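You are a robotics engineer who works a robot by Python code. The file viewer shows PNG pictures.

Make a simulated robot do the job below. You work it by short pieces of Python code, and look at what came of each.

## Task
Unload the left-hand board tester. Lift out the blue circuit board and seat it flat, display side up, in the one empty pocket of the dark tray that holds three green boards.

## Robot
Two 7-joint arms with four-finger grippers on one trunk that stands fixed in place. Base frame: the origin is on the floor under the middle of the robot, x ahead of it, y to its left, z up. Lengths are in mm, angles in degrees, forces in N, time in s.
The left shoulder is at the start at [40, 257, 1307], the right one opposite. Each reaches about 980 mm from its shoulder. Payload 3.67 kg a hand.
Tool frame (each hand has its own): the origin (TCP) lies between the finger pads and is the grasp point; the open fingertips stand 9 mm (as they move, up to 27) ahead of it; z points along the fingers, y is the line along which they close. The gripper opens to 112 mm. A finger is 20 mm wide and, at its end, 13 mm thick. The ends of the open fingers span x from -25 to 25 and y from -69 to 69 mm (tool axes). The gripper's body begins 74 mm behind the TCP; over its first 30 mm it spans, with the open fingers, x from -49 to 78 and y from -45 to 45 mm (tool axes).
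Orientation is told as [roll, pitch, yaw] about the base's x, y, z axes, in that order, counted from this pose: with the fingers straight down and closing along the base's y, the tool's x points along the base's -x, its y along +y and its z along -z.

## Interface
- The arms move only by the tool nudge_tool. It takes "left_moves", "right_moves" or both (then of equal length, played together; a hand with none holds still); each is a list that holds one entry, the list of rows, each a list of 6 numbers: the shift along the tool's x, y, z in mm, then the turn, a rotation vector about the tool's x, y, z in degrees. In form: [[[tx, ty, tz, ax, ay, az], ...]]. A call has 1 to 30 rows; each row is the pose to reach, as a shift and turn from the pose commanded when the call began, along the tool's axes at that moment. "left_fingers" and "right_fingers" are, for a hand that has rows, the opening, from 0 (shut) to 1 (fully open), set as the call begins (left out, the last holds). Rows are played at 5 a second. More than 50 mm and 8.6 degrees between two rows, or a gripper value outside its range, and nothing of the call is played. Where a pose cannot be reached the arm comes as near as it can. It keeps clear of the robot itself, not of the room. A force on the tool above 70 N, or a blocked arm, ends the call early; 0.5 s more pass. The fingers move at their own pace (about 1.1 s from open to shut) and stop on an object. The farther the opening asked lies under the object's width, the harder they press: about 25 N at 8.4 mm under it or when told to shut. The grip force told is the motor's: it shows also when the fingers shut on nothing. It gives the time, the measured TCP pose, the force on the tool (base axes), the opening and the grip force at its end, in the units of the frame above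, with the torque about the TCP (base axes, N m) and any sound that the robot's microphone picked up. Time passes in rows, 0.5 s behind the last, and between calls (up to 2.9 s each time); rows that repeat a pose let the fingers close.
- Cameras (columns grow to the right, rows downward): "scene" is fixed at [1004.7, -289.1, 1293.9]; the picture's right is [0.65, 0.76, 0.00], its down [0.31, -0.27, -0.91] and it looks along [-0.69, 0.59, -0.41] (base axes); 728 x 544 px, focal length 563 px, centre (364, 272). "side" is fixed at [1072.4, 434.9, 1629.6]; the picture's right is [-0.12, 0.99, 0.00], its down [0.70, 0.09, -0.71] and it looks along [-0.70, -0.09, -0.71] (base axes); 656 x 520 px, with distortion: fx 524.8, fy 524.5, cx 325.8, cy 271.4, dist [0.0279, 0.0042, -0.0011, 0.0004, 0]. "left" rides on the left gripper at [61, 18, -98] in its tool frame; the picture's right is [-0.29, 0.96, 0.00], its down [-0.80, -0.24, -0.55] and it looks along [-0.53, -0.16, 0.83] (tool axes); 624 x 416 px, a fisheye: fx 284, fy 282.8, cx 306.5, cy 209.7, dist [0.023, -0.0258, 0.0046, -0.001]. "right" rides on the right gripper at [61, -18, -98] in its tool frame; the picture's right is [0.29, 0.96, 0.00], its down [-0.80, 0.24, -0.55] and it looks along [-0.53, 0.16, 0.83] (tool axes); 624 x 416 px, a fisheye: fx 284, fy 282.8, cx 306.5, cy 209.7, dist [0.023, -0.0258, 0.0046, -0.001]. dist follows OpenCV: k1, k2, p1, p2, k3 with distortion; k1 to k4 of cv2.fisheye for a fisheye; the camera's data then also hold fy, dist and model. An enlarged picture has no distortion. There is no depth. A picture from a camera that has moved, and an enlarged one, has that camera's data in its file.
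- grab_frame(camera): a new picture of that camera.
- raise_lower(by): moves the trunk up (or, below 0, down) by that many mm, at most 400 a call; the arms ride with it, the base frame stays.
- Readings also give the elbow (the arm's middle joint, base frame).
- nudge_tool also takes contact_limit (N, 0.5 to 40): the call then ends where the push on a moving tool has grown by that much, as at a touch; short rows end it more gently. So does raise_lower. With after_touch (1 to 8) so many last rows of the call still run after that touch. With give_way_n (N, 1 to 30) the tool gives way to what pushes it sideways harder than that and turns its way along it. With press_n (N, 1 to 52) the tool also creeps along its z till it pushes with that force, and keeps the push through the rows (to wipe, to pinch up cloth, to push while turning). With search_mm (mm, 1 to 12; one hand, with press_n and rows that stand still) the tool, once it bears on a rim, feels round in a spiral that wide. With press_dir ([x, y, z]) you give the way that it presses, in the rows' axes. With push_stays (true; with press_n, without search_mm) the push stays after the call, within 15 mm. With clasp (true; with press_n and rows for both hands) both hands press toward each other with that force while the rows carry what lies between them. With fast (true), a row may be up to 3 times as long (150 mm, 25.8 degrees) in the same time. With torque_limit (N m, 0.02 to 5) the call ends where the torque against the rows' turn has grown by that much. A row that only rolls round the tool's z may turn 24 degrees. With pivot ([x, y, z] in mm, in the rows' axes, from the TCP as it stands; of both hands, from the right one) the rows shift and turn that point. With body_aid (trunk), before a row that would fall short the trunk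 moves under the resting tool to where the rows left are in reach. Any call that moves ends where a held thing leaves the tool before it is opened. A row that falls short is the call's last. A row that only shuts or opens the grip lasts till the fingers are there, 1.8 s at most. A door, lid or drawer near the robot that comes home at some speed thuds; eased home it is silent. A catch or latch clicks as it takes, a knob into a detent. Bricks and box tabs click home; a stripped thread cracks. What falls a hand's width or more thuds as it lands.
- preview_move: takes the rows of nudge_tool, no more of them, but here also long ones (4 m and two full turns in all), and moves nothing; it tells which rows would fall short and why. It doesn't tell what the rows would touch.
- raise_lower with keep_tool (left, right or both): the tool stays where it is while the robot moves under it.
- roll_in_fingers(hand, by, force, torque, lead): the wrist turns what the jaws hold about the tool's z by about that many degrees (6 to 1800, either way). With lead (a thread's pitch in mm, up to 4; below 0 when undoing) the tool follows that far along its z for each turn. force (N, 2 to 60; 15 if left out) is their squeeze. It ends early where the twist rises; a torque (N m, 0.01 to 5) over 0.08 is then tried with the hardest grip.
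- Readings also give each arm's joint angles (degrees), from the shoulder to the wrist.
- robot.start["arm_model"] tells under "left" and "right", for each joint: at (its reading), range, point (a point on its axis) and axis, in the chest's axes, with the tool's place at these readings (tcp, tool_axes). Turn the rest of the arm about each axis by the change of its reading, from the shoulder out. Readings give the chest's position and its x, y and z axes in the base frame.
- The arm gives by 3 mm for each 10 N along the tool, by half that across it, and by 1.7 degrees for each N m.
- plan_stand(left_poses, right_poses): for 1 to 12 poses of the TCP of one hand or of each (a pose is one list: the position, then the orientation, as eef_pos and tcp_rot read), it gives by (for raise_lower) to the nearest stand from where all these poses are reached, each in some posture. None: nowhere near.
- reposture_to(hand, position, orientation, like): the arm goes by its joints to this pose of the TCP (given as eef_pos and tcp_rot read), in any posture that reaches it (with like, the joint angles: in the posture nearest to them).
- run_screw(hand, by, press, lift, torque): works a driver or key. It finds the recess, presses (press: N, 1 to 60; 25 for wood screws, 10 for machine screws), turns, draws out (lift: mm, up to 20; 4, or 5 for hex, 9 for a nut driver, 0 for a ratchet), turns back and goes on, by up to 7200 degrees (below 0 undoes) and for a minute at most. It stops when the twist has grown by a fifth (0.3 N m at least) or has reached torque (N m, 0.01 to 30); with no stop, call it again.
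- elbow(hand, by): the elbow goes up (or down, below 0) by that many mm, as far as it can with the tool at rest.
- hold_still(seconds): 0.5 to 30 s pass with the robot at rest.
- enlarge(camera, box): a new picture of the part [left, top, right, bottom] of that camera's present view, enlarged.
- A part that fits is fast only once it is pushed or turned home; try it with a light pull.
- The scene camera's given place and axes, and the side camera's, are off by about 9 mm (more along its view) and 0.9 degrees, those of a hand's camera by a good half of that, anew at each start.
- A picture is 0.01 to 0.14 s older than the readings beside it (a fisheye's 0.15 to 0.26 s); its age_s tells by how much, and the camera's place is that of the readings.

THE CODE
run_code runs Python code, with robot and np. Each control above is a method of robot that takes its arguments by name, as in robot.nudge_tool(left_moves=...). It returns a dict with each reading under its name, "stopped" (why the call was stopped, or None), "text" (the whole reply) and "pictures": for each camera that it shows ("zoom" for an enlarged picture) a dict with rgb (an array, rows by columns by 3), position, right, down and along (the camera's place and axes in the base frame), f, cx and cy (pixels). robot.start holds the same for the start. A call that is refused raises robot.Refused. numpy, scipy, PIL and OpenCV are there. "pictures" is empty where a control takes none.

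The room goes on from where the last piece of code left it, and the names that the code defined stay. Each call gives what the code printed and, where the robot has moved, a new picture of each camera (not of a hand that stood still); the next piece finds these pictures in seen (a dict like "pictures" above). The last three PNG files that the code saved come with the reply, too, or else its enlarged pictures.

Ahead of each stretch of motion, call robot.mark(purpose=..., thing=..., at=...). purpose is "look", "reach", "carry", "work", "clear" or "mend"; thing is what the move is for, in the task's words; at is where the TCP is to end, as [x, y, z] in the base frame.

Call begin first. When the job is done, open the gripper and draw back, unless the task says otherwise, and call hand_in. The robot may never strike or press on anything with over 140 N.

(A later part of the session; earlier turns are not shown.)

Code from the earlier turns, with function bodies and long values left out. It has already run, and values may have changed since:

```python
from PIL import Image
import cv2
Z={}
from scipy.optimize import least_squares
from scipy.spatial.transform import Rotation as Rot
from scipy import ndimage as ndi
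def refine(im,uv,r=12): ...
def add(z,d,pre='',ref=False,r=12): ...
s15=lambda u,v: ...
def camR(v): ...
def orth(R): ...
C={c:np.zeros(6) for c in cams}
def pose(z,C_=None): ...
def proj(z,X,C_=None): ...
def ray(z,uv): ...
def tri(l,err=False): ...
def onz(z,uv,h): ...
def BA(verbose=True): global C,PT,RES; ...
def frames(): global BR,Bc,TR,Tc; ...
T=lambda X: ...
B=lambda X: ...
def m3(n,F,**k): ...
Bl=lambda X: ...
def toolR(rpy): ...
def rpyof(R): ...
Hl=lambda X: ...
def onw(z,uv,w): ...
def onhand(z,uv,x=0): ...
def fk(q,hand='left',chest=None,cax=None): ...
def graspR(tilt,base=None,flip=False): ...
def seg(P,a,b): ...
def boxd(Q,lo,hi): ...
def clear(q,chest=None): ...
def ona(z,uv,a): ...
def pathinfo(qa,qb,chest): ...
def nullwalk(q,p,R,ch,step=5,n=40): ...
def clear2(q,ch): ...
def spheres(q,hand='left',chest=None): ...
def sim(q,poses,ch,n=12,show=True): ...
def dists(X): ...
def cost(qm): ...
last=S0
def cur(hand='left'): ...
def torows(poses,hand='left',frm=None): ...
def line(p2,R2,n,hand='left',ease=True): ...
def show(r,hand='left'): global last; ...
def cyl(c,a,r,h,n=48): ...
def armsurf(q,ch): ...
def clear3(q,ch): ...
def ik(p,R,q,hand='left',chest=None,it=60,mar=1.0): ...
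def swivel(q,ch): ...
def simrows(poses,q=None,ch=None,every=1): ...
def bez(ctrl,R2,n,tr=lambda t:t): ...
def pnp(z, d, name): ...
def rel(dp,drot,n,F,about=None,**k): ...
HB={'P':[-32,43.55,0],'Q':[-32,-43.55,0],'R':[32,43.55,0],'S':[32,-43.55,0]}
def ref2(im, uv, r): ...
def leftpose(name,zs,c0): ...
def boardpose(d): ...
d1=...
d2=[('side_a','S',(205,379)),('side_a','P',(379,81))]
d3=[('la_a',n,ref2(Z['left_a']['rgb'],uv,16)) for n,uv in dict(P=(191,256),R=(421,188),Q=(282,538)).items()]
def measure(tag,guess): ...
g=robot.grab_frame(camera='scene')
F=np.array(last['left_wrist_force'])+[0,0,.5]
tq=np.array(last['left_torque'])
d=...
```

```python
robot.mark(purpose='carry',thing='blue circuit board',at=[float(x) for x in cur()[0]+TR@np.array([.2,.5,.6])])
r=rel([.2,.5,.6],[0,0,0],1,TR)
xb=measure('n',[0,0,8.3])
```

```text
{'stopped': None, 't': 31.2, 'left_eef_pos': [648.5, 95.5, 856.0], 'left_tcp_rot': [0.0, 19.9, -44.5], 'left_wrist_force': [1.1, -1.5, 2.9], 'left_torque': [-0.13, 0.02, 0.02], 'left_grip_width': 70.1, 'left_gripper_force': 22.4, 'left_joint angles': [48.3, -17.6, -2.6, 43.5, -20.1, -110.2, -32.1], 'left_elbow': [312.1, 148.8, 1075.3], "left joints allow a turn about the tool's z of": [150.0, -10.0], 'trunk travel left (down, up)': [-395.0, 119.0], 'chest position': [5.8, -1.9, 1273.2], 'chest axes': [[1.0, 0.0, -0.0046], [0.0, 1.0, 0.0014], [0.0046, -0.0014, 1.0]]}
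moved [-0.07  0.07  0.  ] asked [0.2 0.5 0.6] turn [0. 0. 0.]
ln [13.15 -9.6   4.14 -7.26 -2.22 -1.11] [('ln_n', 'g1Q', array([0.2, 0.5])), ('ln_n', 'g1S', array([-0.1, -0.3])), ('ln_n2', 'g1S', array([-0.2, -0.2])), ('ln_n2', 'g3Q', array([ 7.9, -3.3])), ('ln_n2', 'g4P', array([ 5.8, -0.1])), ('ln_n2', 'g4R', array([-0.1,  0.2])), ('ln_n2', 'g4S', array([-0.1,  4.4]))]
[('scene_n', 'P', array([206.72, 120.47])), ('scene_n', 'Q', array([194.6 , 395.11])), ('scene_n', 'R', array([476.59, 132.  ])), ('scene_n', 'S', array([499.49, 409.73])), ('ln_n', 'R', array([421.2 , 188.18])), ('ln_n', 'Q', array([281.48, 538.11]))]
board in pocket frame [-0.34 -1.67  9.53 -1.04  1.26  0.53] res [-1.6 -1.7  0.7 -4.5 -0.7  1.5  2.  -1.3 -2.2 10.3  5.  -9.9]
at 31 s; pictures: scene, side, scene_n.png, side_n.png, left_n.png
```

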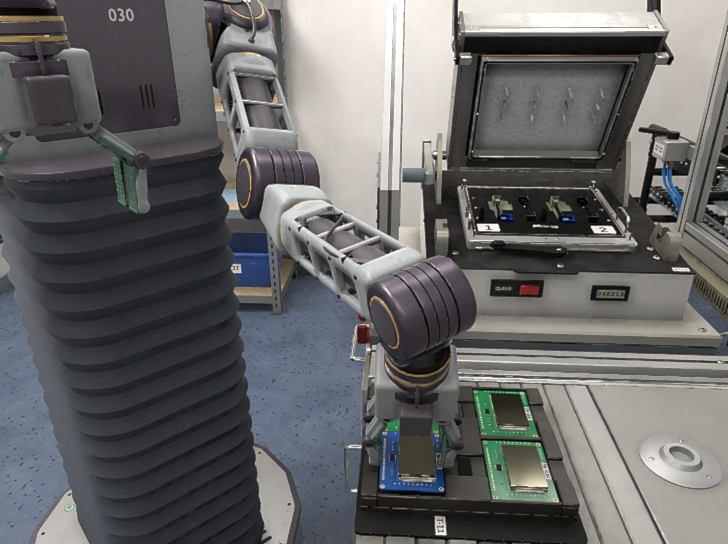

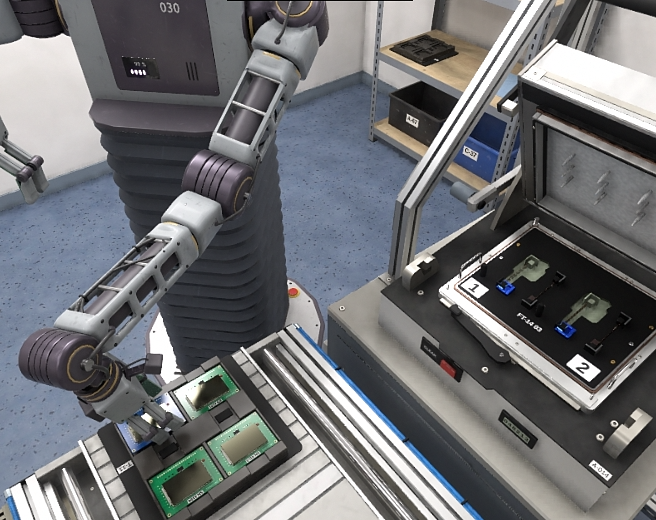

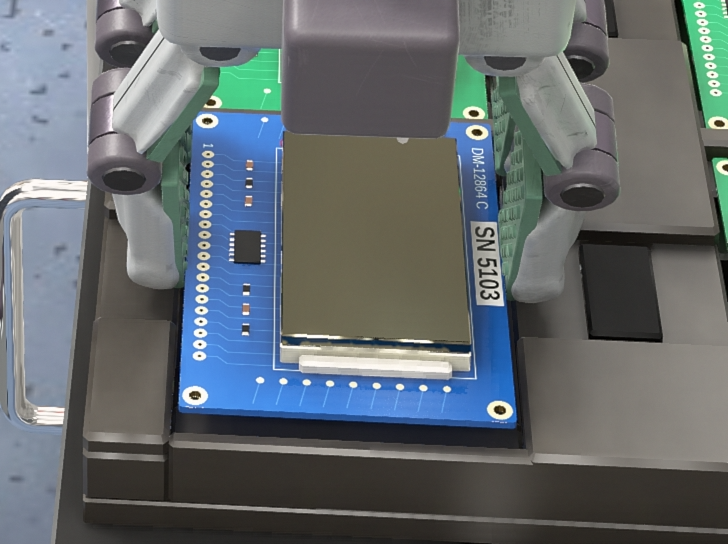

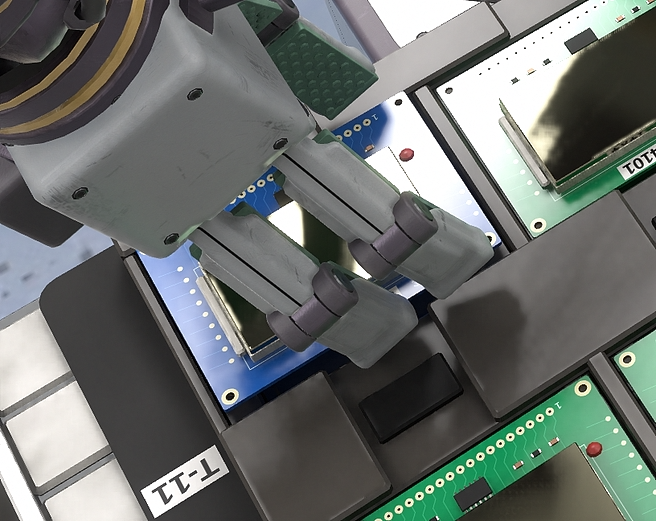

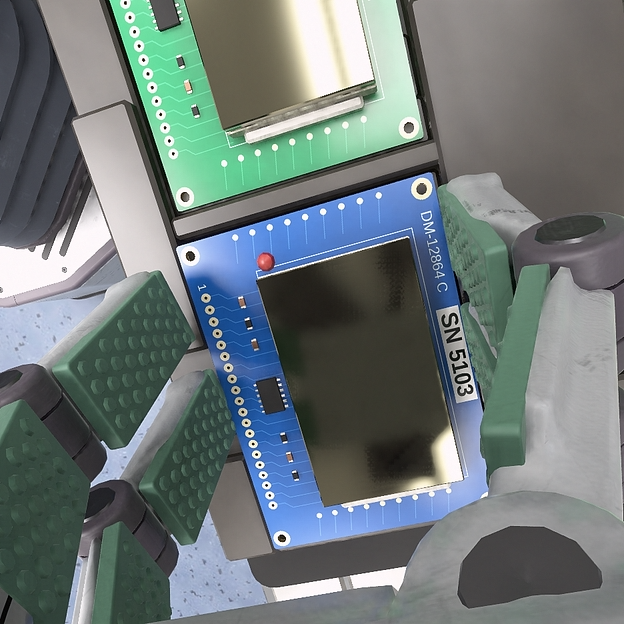

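```python
robot.mark(purpose='carry',thing='blue circuit board',at=[float(x) for x in cur()[0]+TR@np.array([.1,.6,.3])])
r=rel([.1,.3,1.0],[0,0,0],1,TR)
Z['scene_o']=robot.enlarge(camera='scene',box=[345,410,485,515])['pictures']['zoom']
Z['side_o']=robot.enlarge(camera='side',box=[90,375,215,474])['pictures']['zoom']
Z['left_o']=robot.enlarge(camera='left',box=[150,40,430,320])['pictures']['zoom']
def dark(im,uv,r=6):
    u,v=int(round(uv[0])),int(round(uv[1]));g=im[v-r:v+r+1,u-r:u+r+1].astype(float).mean(2);w=np.clip(g.max()-g-40,0,None);cy,cx=ndi.center_of_mass(w);return np.array([u-r+cx,v-r+cy])
for tag in 'mno':
    d=[('scene_'+tag,n,ref2(Z['scene_'+tag]['rgb'],uv,18)) for n,uv in dict(P=(207,120),Q=(195,395),R=(477,132),S=(499,410)).items()]
    d+=[('side_'+tag,'S',dark(Z['side_'+tag]['rgb'],ref2(Z['side_'+tag]['rgb'],(230,396),13),5)),('side_'+tag,'P',dark(Z['side_'+tag]['rgb'],(399,101)))]
    print([x[2].round(1) for x in d]);boardpose(d)
```

```text
{'stopped': None, 't': 32.4, 'left_eef_pos': [647.1, 97.6, 855.8], 'left_tcp_rot': [0.2, 20.0, -44.3], 'left_wrist_force': [0.5, -0.7, 1.1], 'left_torque': [-0.06, 0.0, 0.07], 'left_grip_width': 70.1, 'left_gripper_force': 22.0, 'left_joint angles': [47.4, -17.4, -2.8, 45.0, -20.3, -110.8, -32.5], 'left_elbow': [306.9, 150.7, 1069.3], "left joints allow a turn about the tool's z of": [150.0, -10.0], 'trunk travel left (down, up)': [-395.0, 119.0], 'chest position': [6.2, -1.8, 1273.2], 'chest axes': [[1.0, 0.0, -0.0049], [0.0, 1.0, 0.0013], [0.0049, -0.0013, 1.0]]}
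moved [ 0.5   2.47 -0.2 ] asked [0.1 0.3 1. ] turn [ 0.1  -0.19  0.13]
[array([206.7, 120.2]), array([194.5, 395.5]), array([476.7, 131.8]), array([499.4, 410.2]), array([229.6, 396.1]), array([398.1, 101.9])]
board in pocket frame [-0.37 -0.71  8.25 -0.3   0.15  0.18] res [-0.5 -0.1 -0.6 -0.2  0.1 -0.2  0.2 -0.2  0.1  0.9  0.1  0.6]
[array([206.7, 120.5]), array([194.6, 395.1]), array([476.6, 132. ]), array([499.5, 409.7]), array([229.7, 396. ]), array([398. , 101.9])]
board in pocket frame [-0.37 -0.7   8.27 -0.42  0.17  0.21] res [-0.6 -0.2 -0.6 -0.2  0.1 -0.2  0.2 -0.2  0.   0.9  0.2  0.6]
[array([208.7, 110.6]), array([196.9, 384. ]), array([477.5, 121.5]), array([500.5, 398.4]), array([239.1, 390.5]), array([398.1, 100.9])]
board in pocket frame [-0.01  1.18  9.54 -0.36  0.27  0.52] res [-1.8  0.4  0.3  0.3 -0.5  0.3  1.8 -0.4 -3.2  2.1  4.1 -3.1]
at 32 s; pictures: scene, side, 096_zoom.png, 097_zoom.png, 098_zoom.png
```

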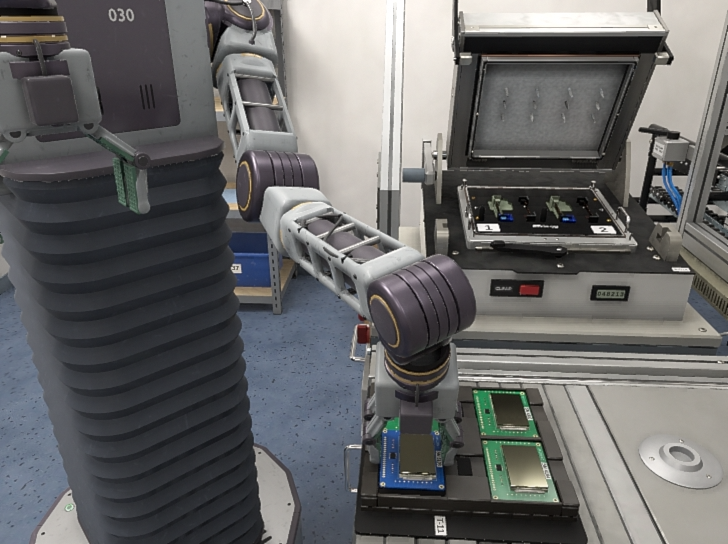

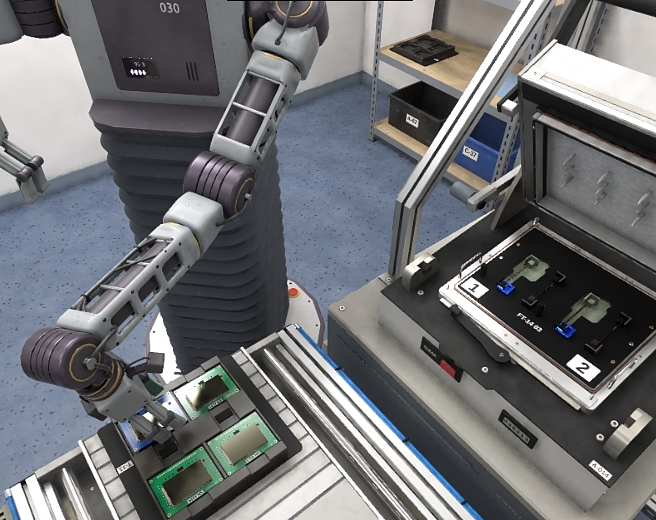

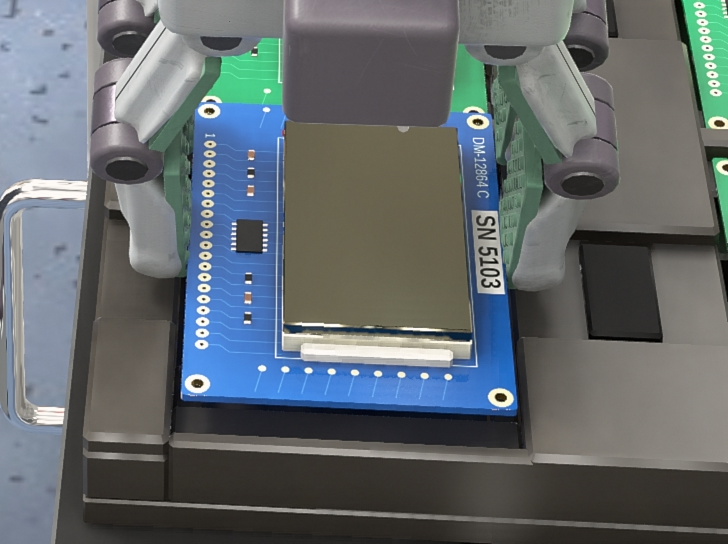

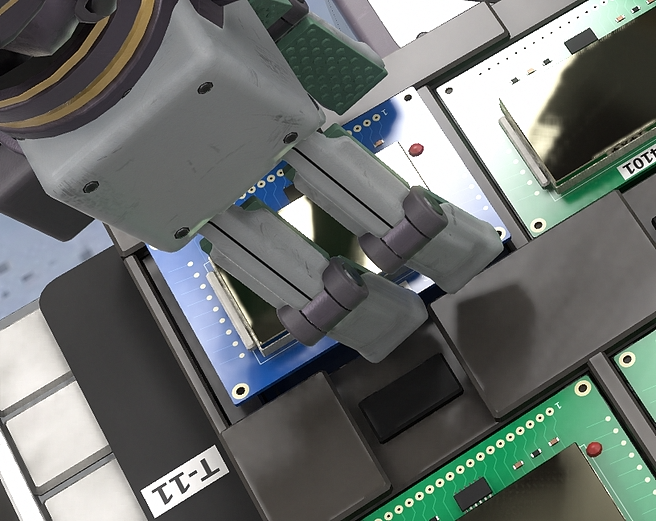

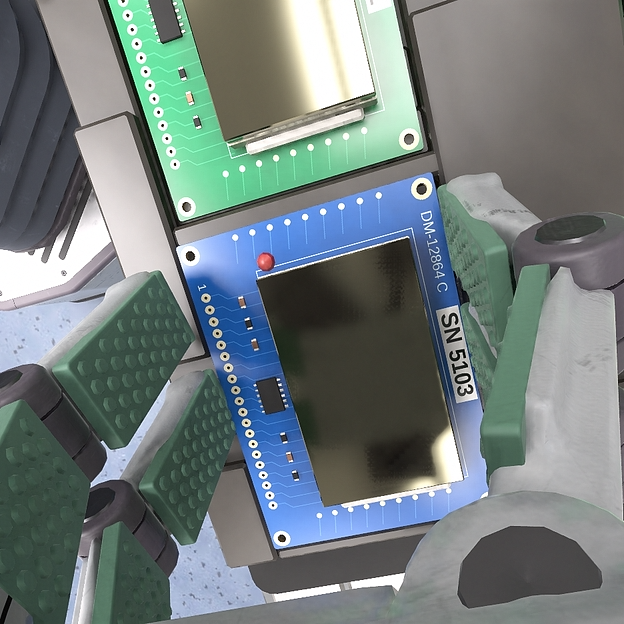

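```python
d=[('scene_o',n,uv) for n,uv in dict(P=(208.7,110.6),Q=(196.9,384),R=(477.5,121.5),S=(500.5,398.4)).items()]+[('side_o','S',(239.1,390.5)),('side_o','P',dark(Z['side_o']['rgb'],(408,97)))]
xo=boardpose(d)
p,R=cur();piv=p+R@np.array([-25,0,23.6])
ps=[]
for ye,dz,a in[(-.6,.4,-1.5),(-1.2,.4,-4.5),(-1.0,.2,-7.5),(.2,.1,-8),(.9,0,-8)]:
    dR=Rot.from_rotvec(np.radians(TR@np.array([a,0,-.2]))).as_matrix()
    ps.append((piv+dR@(p-piv)+TR@np.array([-.1,ye-xo[1],dz]),dR@R))
robot.mark(purpose='carry',thing='blue circuit board',at=[float(x) for x in ps[-1][0]])
r=robot.nudge_tool(left_moves=[torows(ps)],contact_limit=8);show(r)
p2,R2=cur();print((p2+R2@np.array([-25,0,23.6])-piv)@TR)
Z['scene_q']=robot.enlarge(camera='scene',box=[345,410,485,515])['pictures']['zoom']
Z['side_q']=robot.enlarge(camera='side',box=[90,375,215,474])['pictures']['zoom']
Z['left_q']=robot.enlarge(camera='left',box=[150,40,430,320])['pictures']['zoom']
```

```text
board in pocket frame [-0.    2.4   8.52 -0.18 -0.    0.15] res [-0.4 -0.1 -0.8 -0.1  0.4 -0.1 -0.  -0.5  0.4  1.1 -0.3  0.6]
{'stopped': None, 't': 33.6, 'left_eef_pos': [645.2, 99.7, 853.0], 'left_tcp_rot': [0.3, 12.2, -44.7], 'left_wrist_force': [1.5, -1.6, 1.3], 'left_torque': [-0.08, 0.03, 0.06], 'left_grip_width': 70.1, 'left_gripper_force': 22.0, 'left_joint angles': [40.6, -15.6, -4.9, 57.7, -15.7, -109.5, -33.9], 'left_elbow': [281.4, 159.2, 1038.3], "left joints allow a turn about the tool's z of": [160.0, -10.0], 'trunk travel left (down, up)': [-395.0, 119.0], 'chest position': [6.3, -0.4, 1272.0], 'chest axes': [[1.0, -0.0001, -0.0047], [0.0001, 1.0, 0.0013], [0.0047, -0.0013, 1.0]]}
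[ 0.09 -1.2  -0.42]
at 34 s; pictures: scene, left, side, 101_zoom.png, 102_zoom.png, 103_zoom.png
```

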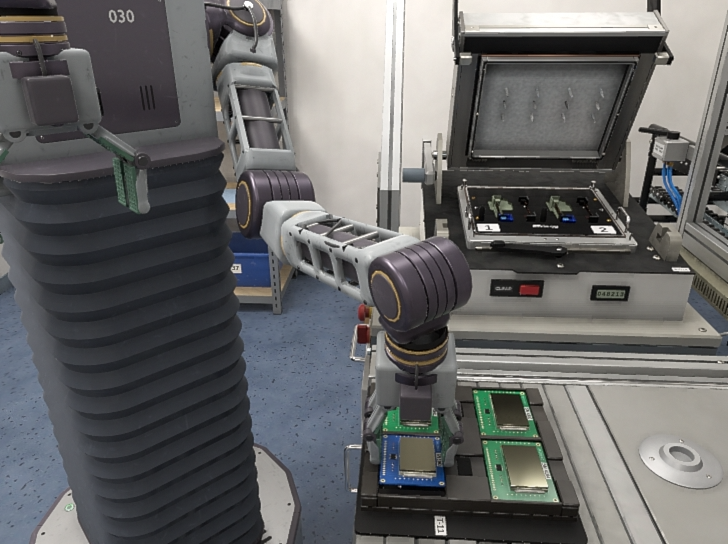

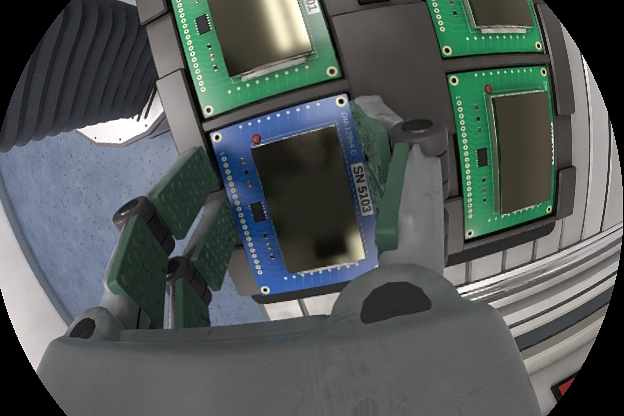

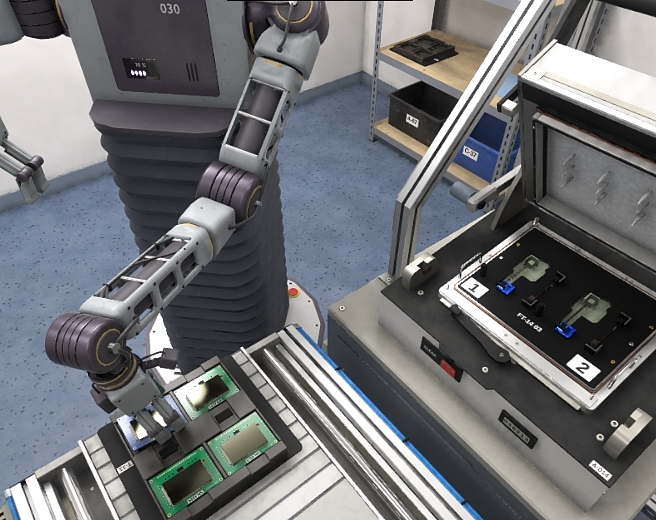

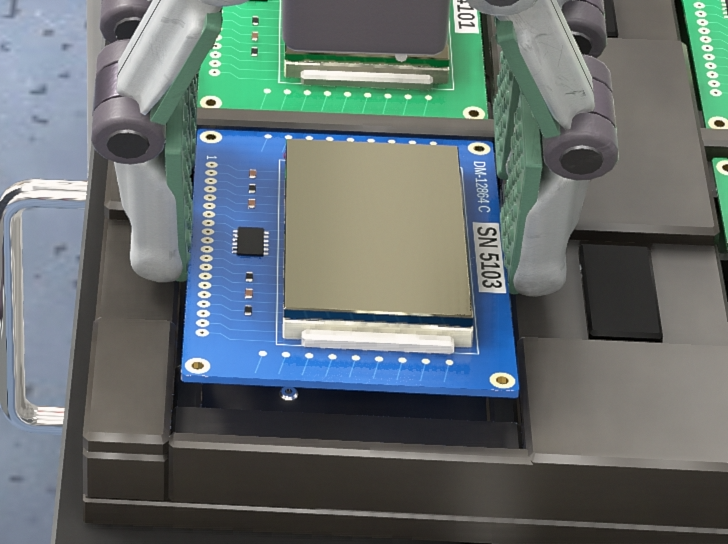

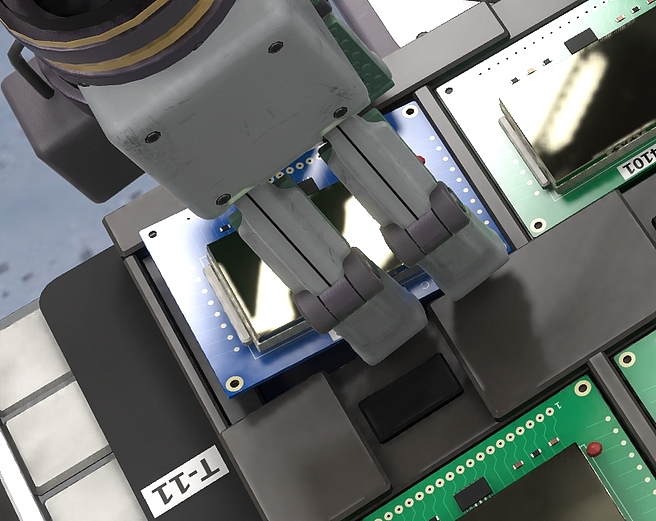

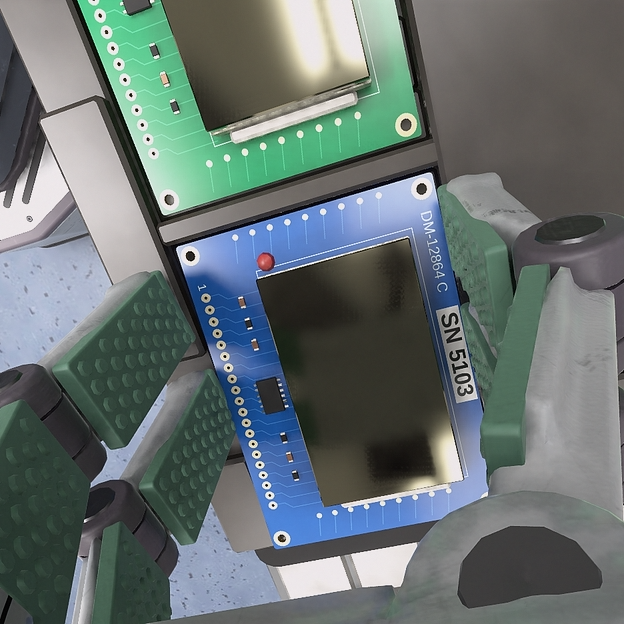

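```python
d=[('scene_q',n,uv) for n,uv in dict(P=(211,136.5),Q=(197,365.5),R=(479,148),S=(503,380)).items()]+[('side_q','S',(234.5,383.5)),('side_q','P',(410.5,111.5)),('side_q','Q',(153,234))]
xq=boardpose(d);Rb=Rot.from_rotvec(np.radians(xq[3:])).as_matrix()
cs=np.array([xq[:3]+Rb@np.array(v) for v in[(-35.1,46.65,0),(35.1,46.65,0),(-35.1,-46.65,0),(35.1,-46.65,0)]]);print(cs)
if abs(xq[0])<1 and 45.8<cs[:2,1].min() and cs[:2,2].max()<3:
    robot.mark(purpose='clear',thing='blue circuit board',at=[float(x) for x in cur()[0]])
    r=robot.nudge_tool(left_moves=[[[0,0,0,0,0,0]]],left_fingers=79/112);show(r)
    Z['scene_r']=robot.enlarge(camera='scene',box=[345,410,485,515])['pictures']['zoom']
    Z['side_r']=robot.enlarge(camera='side',box=[90,375,215,474])['pictures']['zoom']
    Z['left_r']=robot.enlarge(camera='left',box=[150,40,430,320])['pictures']['zoom']
```

```text
board in pocket frame [ 0.38  1.92  7.58 -8.24 -0.15 -0.19] res [-0.5 -0.1 -0.1 -0.4  0.4 -0.1 -0.6 -0.2  0.1  0.7 -0.   0.5 -0.   0.6]
[[-34.56  48.19   0.8 ]
 [ 35.64  47.98   1.  ]
 [-34.89 -44.14  14.17]
 [ 35.31 -44.36  14.37]]
{'stopped': None, 't': 34.2, 'left_eef_pos': [647.2, 100.5, 852.4], 'left_tcp_rot': [0.2, 12.3, -44.7], 'left_wrist_force': [0.6, 0.0, 1.0], 'left_mean force': [0.5, 0.05, 0.25], 'left_torque': [-0.03, 0.01, -0.01], 'left_grip_width': 79.2, 'left_gripper_force': 0.0, 'left_joint angles': [40.5, -15.6, -4.8, 57.6, -15.7, -109.6, -33.9], 'left_elbow': [281.4, 159.2, 1038.3], "left joints allow a turn about the tool's z of": [160.0, -10.0], 'trunk travel left (down, up)': [-395.0, 119.0], 'chest position': [6.4, -0.3, 1271.9], 'chest axes': [[1.0, 0.0001, -0.0048], [-0.0001, 1.0, 0.0012], [0.0048, -0.0012, 1.0]]}
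at 34 s; pictures: scene, left, side, 106_zoom.png, 107_zoom.png, 108_zoom.png
```

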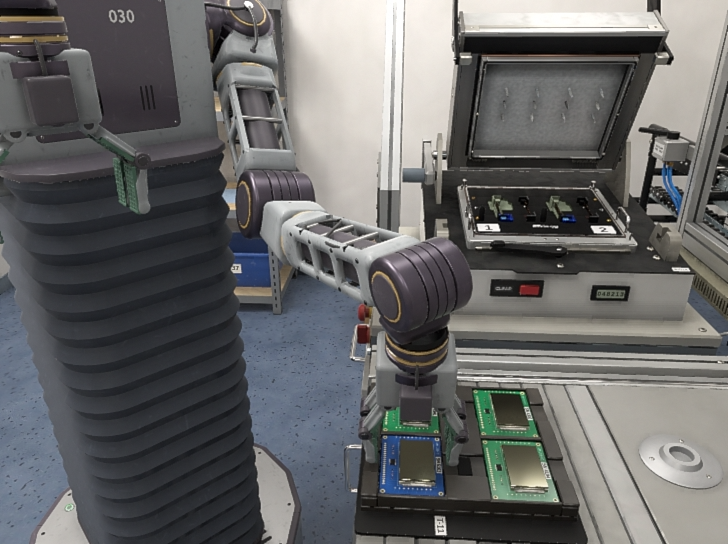

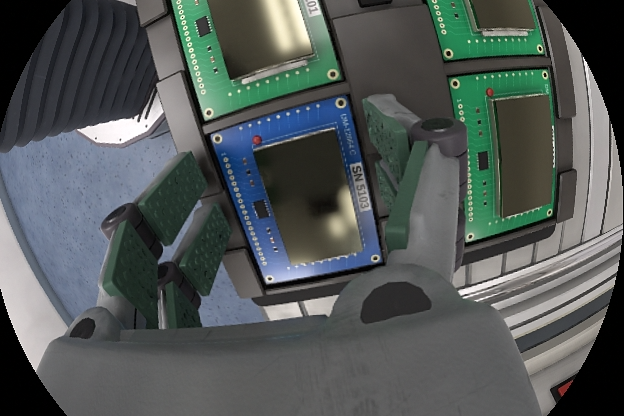

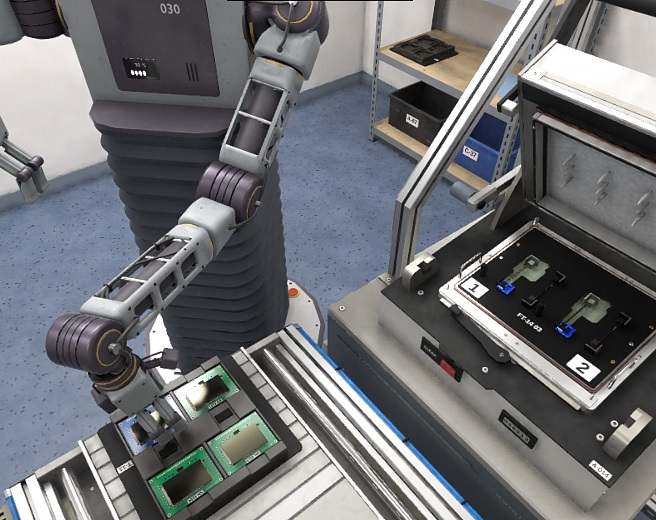

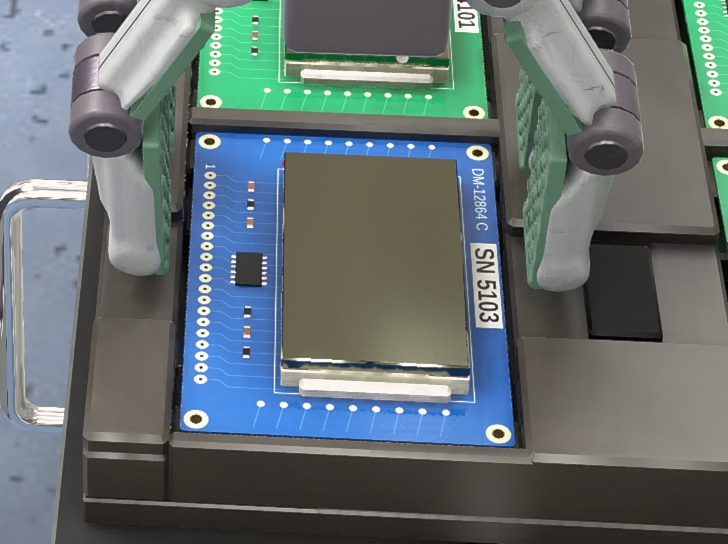

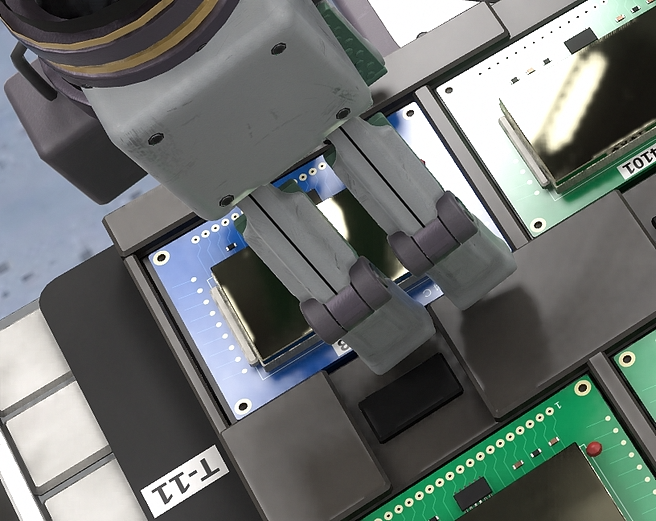

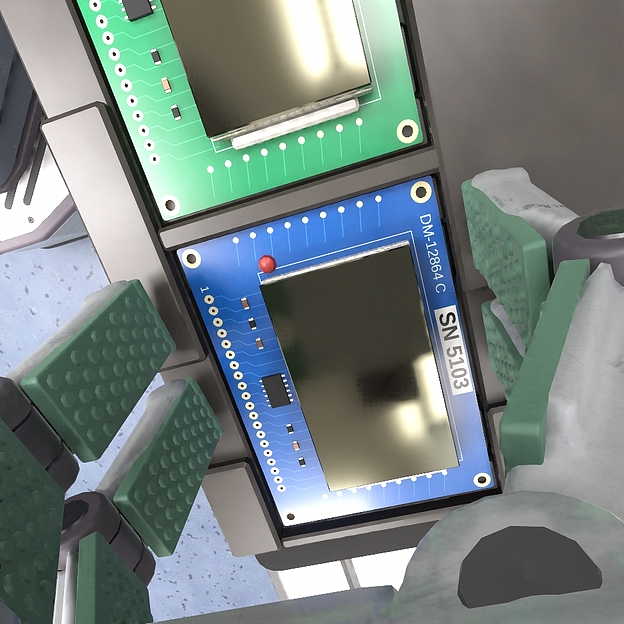

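```python
d=[('scene_r',n,uv) for n,uv in dict(P=(209.5,141.5),Q=(195.5,418.5),R=(478,152.5),S=(498,433)).items()]+[('side_r','S',(243,406)),('side_r','P',(411,113)),('side_r','Q',(161,258))]
xr=boardpose(d)
if abs(xr[2])<.7 and np.abs(xr[3:5]).max()<.8:
    p,R=cur();tgt=p+np.array([-10,15,130]);R2=Rot.from_rotvec(np.radians(TR@np.array([-12.,0,0]))).as_matrix()@R
    ps=bez([p+[0,0,70],tgt],R2,7);simrows(ps,every=2)
    rows=torows(ps);pv=robot.preview_move(left_moves=[rows])['text'];print(pv)
    if pv.startswith('every'):
        robot.mark(purpose='clear',thing='blue circuit board',at=[float(x) for x in tgt])
        show(robot.nudge_tool(left_moves=[rows],left_fingers=1.0))
        Z['side_z']=robot.enlarge(camera='side',box=[95,345,305,520])['pictures']['zoom']
        Z['scene_z']=robot.enlarge(camera='scene',box=[345,370,595,544])['pictures']['zoom']
        print([(n,(ref2(Z['scene_z']['rgb'],proj('scene_z',PT[n]),10)-proj('scene_z',PT[n])).round(1)) for n in['g1Q','g3R','g4S']])
```

```text
board in pocket frame [ 0.13  1.4  -0.04  0.01 -0.22 -0.14] res [-0.3 -0.3 -0.4 -0.2 -0.2 -0.1  0.2 -0.2 -0.2  0.7 -0.3  0.8  0.6 -0. ]
0 [647. 101. 866.] [  40.  -16.   -5.   60.  -16. -111.  -34.] [ 284.  156. 1036.] sw 9.1 [254. 413. 301. 450.] [244. 333. 277.]
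2 [646. 103. 908.] [  39.  -19.   -0.   68.  -20. -114.  -39.] [ 275.  139. 1035.] sw 15.0 [269. 428. 311. 461.] [254. 336. 294.]
fail 3 [643.73 105.7  931.38]
every row is in reach
{'stopped': None, 't': 39.6, 'left_eef_pos': [635.1, 115.3, 985.3], 'left_tcp_rot': [-0.1, 0.1, -44.7], 'left_wrist_force': [0.1, 0.6, 0.5], 'left_torque': [0.0, -0.01, -0.02], 'left_grip_width': 112.0, 'left_gripper_force': 0.0, 'left_joint angles': [71.8, 29.1, -73.2, 82.0, 73.1, -95.1, 5.1], 'left_elbow': [350.5, 403.3, 1182.8], "left joints allow a turn about the tool's z of": [170.0, -170.0], 'trunk travel left (down, up)': [-395.0, 119.0], 'chest position': [7.4, -1.6, 1274.4], 'chest axes': [[1.0, 0.0, -0.0049], [0.0, 1.0, 0.0004], [0.0049, -0.0004, 1.0]]}
Traceback (most recent call last):
  File "code42", line 13, in <module>
    print([(n,(ref2(Z['scene_z']['rgb'],proj('scene_z',PT[n]),10)-proj('scene_z',PT[n])).round(1)) for n in['g1Q','g3R','g4S']])
               ~~~~~~~~~~~~~~~~~~~~~~~~~~~~~~~~~~~~~~~~~~~~~~~~~~^~~~~~~~~~~~~~~~~~~~~~
TypeError: unsupported operand type(s) for -: 'NoneType' and 'float'
at 40 s; pictures: scene, left, side, 112_zoom.png, 113_zoom.png
```

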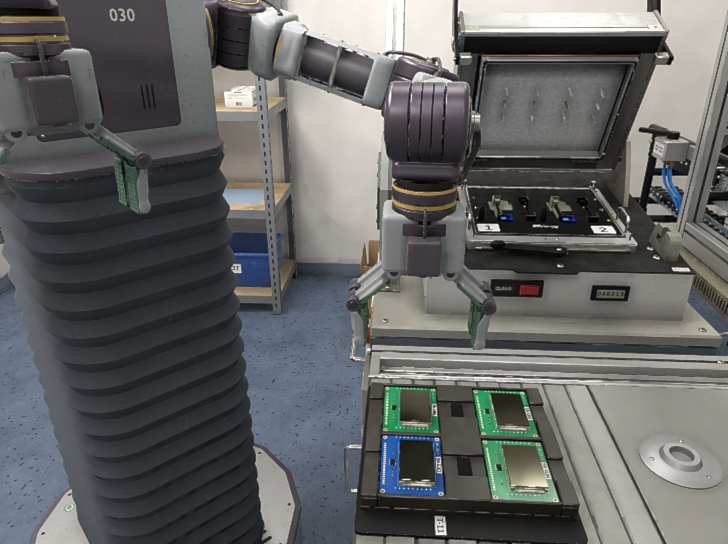

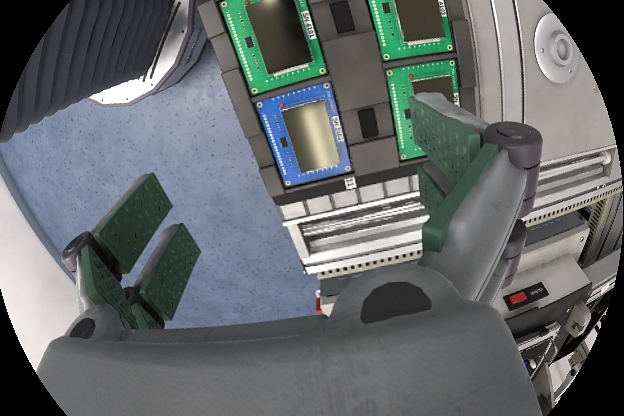

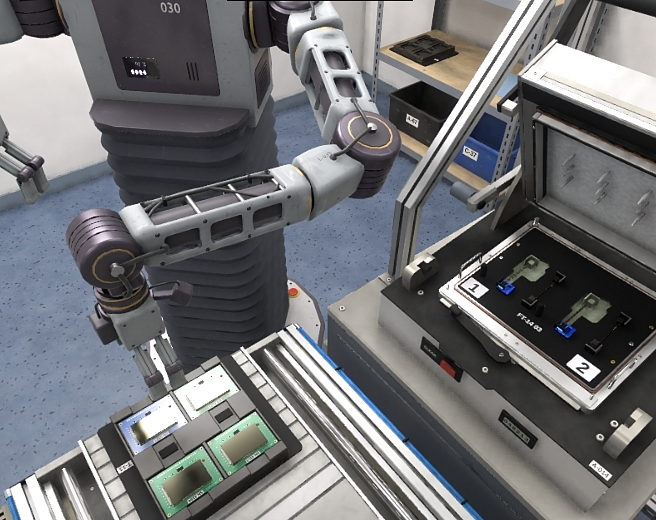

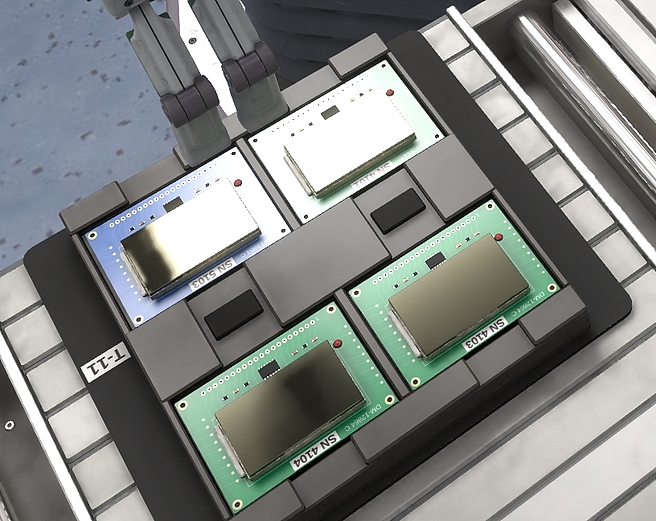

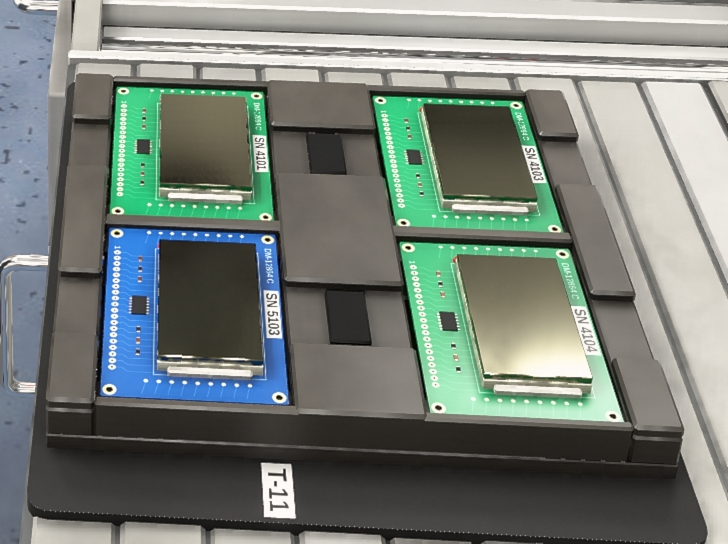

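Request:
hand_in()

```text
Handed in.
```

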